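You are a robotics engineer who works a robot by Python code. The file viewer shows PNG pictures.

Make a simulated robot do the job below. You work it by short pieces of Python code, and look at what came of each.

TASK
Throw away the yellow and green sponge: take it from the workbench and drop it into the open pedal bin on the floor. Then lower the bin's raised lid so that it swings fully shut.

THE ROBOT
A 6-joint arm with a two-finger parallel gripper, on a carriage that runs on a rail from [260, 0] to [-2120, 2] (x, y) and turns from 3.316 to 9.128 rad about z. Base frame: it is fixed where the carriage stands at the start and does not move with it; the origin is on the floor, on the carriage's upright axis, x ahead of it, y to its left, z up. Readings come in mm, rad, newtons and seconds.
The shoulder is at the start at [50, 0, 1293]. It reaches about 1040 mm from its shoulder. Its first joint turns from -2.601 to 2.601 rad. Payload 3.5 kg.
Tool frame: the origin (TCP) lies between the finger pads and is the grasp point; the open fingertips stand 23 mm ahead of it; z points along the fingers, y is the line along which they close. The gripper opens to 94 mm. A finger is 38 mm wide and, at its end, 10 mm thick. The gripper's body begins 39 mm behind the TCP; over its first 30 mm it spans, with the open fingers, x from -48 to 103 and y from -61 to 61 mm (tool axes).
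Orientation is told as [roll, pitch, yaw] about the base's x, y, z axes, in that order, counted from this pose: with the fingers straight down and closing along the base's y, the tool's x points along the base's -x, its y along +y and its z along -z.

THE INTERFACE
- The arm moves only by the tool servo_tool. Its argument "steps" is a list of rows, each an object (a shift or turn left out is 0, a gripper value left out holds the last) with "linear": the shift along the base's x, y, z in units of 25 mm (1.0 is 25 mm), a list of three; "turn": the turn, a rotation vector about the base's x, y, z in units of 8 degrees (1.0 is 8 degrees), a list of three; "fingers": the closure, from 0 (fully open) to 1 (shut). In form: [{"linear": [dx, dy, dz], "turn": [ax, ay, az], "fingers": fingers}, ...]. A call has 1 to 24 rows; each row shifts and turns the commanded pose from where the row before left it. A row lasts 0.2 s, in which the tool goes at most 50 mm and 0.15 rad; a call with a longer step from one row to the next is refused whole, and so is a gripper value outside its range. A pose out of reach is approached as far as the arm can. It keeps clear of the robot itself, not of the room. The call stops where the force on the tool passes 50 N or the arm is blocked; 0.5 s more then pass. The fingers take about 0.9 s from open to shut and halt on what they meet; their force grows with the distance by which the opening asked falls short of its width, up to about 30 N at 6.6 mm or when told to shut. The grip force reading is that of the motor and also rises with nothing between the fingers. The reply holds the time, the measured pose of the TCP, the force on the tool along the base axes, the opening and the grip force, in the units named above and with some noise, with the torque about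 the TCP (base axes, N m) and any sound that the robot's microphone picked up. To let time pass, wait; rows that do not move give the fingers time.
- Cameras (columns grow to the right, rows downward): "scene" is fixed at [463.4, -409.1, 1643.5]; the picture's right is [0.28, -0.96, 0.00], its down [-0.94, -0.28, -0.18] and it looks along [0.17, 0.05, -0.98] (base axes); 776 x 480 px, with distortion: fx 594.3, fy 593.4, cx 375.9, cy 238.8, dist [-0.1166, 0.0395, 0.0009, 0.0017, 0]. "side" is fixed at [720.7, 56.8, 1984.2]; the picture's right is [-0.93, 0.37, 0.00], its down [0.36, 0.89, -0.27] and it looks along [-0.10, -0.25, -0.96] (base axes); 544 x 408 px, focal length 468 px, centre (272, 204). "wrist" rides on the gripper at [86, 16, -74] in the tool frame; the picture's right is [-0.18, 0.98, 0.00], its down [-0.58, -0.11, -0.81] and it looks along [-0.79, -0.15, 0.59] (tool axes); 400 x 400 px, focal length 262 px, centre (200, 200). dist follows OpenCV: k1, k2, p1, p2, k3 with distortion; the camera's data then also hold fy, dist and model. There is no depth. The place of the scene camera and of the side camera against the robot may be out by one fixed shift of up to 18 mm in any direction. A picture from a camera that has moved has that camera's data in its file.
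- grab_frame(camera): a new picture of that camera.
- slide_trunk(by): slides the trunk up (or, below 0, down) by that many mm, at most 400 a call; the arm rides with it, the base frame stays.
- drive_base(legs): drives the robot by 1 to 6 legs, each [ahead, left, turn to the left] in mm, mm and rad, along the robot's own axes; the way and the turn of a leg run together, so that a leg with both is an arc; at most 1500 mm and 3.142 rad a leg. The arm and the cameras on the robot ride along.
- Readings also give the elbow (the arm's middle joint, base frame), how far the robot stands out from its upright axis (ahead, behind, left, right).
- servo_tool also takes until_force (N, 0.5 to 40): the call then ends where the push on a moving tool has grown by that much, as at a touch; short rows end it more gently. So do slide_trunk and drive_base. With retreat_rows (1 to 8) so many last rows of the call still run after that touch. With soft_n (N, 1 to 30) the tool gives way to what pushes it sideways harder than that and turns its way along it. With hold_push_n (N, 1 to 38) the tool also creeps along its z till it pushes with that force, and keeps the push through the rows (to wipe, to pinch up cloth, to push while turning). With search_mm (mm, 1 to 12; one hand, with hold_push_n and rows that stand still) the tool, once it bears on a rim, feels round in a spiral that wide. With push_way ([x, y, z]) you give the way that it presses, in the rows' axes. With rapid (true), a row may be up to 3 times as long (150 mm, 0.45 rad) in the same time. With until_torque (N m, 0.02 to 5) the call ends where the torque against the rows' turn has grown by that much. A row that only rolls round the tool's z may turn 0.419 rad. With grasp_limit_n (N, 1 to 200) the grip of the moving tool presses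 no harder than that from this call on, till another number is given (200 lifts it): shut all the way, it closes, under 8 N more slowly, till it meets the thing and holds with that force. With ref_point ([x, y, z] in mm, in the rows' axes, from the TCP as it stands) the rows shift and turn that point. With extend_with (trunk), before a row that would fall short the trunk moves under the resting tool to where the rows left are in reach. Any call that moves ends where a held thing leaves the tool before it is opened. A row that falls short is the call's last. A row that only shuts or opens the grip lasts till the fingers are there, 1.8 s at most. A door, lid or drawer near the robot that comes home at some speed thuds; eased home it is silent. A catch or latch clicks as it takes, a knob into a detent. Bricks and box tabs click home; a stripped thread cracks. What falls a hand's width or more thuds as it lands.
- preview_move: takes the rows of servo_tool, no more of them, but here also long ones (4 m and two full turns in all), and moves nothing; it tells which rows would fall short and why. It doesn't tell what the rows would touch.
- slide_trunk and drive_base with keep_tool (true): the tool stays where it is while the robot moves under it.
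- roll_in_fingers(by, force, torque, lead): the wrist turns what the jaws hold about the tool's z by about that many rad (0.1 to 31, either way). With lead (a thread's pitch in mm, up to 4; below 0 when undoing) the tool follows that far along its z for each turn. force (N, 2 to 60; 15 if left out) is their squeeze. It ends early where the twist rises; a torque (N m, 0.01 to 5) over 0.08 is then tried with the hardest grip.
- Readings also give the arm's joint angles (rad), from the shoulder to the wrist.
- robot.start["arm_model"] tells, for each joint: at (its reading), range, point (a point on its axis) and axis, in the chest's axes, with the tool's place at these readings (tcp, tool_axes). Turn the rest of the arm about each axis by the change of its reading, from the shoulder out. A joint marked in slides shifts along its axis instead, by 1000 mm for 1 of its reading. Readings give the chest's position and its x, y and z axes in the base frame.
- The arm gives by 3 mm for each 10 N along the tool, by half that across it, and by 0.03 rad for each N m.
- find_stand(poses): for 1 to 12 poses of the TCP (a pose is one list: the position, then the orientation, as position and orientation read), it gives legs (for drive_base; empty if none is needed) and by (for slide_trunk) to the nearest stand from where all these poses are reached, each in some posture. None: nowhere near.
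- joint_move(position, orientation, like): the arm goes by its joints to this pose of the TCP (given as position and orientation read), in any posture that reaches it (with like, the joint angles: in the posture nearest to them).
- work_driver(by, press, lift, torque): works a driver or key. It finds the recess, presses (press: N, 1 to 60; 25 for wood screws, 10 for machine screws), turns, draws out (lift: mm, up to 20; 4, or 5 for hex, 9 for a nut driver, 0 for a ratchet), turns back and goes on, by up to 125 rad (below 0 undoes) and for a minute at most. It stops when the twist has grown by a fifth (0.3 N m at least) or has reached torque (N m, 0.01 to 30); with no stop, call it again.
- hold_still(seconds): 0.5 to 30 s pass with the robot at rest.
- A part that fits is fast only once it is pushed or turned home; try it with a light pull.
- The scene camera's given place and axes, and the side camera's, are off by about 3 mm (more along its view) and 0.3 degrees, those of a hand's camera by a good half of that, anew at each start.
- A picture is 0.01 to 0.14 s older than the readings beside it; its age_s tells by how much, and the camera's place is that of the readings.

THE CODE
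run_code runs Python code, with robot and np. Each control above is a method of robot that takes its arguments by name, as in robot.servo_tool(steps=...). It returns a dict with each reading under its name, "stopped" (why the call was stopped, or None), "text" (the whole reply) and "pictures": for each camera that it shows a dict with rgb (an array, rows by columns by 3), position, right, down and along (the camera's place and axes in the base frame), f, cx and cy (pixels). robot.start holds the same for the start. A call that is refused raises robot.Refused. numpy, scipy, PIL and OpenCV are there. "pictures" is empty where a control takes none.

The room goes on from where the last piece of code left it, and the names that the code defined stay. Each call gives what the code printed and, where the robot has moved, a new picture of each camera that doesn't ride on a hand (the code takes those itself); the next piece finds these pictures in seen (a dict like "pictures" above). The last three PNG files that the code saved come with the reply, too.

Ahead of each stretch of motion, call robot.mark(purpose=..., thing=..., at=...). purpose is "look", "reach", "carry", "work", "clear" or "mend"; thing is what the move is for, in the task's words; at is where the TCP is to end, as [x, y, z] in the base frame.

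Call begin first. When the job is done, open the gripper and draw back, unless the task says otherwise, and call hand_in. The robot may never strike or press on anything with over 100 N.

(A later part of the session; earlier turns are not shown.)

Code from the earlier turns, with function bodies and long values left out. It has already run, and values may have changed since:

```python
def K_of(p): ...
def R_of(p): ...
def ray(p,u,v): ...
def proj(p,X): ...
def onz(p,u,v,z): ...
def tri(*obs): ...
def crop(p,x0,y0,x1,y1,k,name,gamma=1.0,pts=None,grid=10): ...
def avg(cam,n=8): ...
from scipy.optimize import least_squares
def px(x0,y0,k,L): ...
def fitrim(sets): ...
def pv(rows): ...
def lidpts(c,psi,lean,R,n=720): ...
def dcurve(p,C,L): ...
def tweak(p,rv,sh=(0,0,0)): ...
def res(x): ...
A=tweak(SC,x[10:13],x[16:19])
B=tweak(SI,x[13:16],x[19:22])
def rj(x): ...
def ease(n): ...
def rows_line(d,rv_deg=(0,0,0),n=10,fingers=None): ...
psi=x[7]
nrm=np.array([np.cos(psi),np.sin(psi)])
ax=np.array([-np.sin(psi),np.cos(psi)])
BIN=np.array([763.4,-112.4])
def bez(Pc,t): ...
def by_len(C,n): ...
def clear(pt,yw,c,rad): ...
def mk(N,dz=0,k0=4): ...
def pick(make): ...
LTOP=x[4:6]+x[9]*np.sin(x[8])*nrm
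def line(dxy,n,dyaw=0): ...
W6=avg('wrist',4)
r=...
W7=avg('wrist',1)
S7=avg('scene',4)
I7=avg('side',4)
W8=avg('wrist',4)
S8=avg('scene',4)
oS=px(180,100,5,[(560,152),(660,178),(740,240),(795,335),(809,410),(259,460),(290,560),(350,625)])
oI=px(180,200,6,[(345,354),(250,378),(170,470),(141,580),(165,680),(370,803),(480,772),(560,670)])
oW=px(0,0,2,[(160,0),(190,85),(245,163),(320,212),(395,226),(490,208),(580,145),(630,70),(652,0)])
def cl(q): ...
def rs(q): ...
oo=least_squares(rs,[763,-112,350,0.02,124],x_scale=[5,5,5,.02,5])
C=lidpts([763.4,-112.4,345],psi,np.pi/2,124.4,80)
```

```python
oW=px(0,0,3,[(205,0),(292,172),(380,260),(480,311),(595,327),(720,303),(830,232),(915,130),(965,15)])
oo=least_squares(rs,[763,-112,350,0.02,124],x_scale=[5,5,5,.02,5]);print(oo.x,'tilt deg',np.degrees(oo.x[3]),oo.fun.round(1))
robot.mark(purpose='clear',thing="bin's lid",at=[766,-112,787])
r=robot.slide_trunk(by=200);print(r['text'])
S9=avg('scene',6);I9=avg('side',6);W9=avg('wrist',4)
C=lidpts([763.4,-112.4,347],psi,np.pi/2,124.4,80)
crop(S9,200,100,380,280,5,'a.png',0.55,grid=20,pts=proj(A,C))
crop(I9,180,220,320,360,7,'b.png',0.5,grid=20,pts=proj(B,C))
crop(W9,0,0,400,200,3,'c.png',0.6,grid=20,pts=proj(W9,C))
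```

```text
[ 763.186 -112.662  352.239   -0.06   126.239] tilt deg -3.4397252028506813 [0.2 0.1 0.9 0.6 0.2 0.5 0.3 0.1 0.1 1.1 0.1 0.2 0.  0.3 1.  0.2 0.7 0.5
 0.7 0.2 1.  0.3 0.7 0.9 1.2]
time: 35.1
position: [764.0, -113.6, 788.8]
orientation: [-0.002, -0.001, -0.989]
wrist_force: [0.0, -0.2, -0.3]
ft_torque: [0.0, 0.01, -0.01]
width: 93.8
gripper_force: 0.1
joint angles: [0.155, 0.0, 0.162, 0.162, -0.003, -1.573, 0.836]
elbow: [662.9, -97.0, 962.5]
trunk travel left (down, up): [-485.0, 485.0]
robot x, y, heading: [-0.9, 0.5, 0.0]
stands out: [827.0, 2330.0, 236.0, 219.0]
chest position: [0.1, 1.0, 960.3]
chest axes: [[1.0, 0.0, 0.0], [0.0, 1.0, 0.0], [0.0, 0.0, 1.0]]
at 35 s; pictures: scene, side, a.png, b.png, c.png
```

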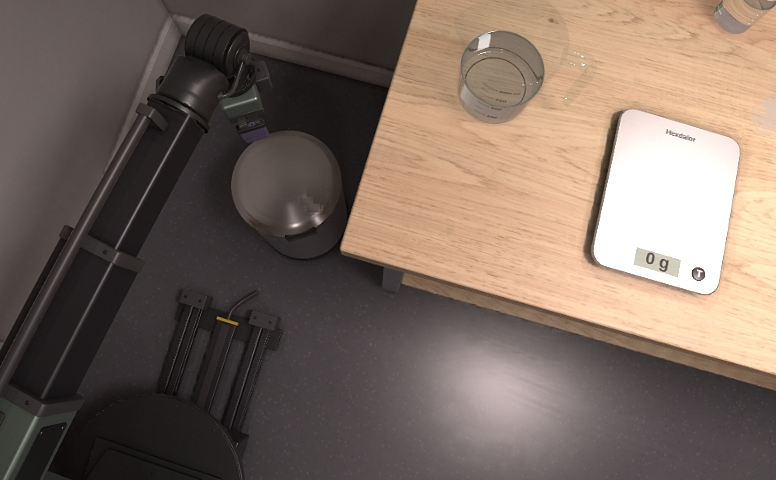

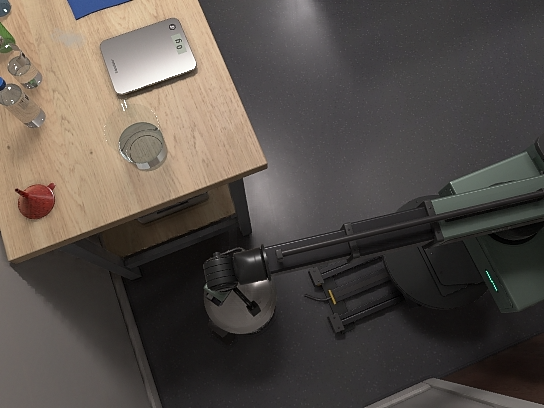

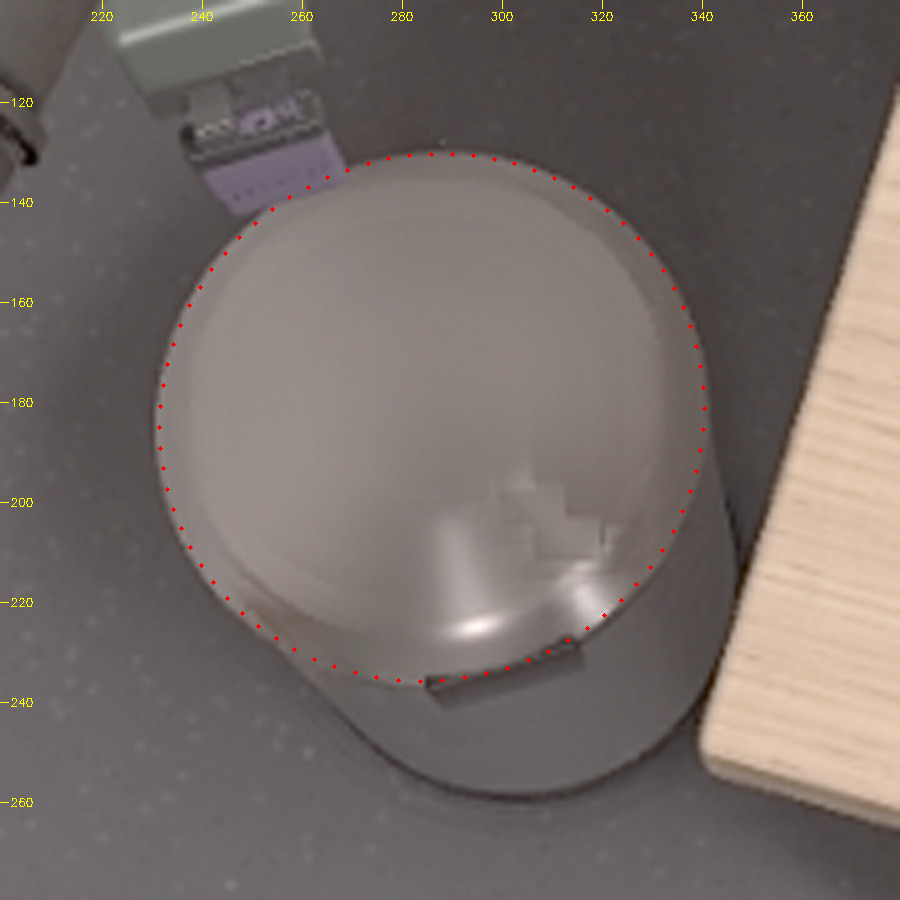

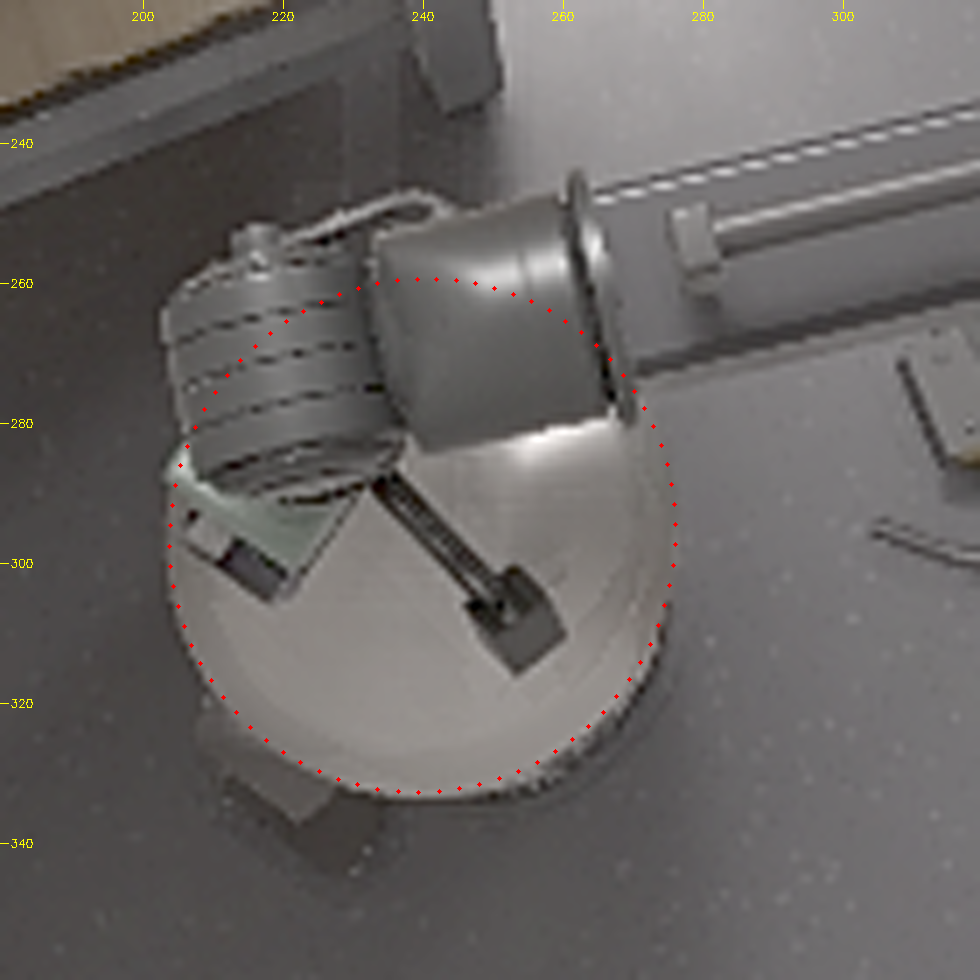

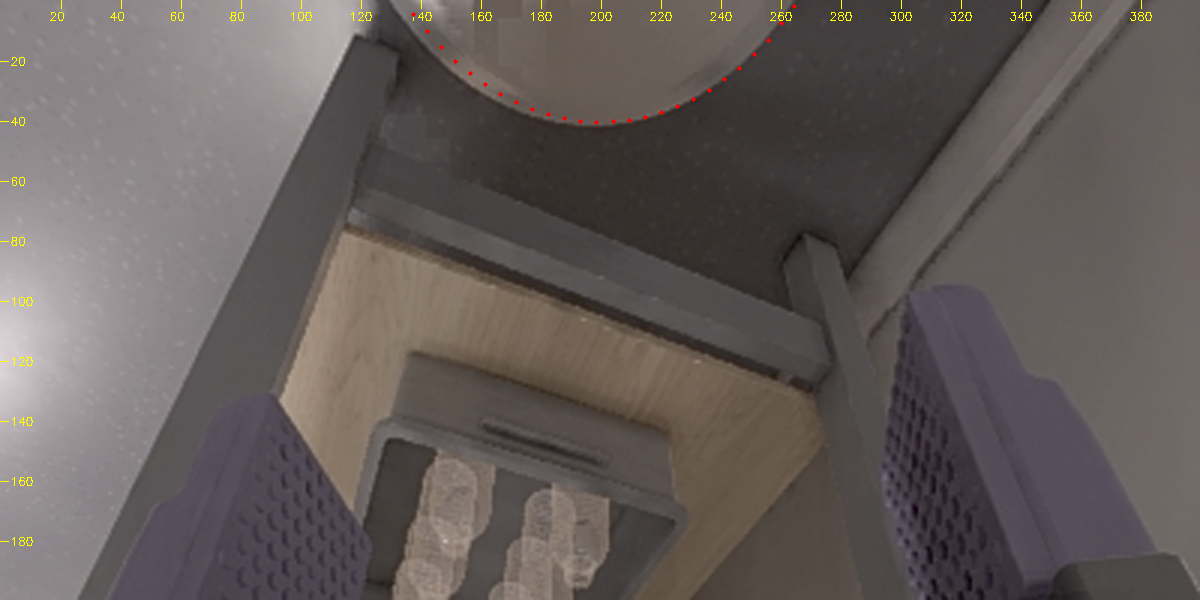

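Request:
hand_in()

```text
Handed in.
```

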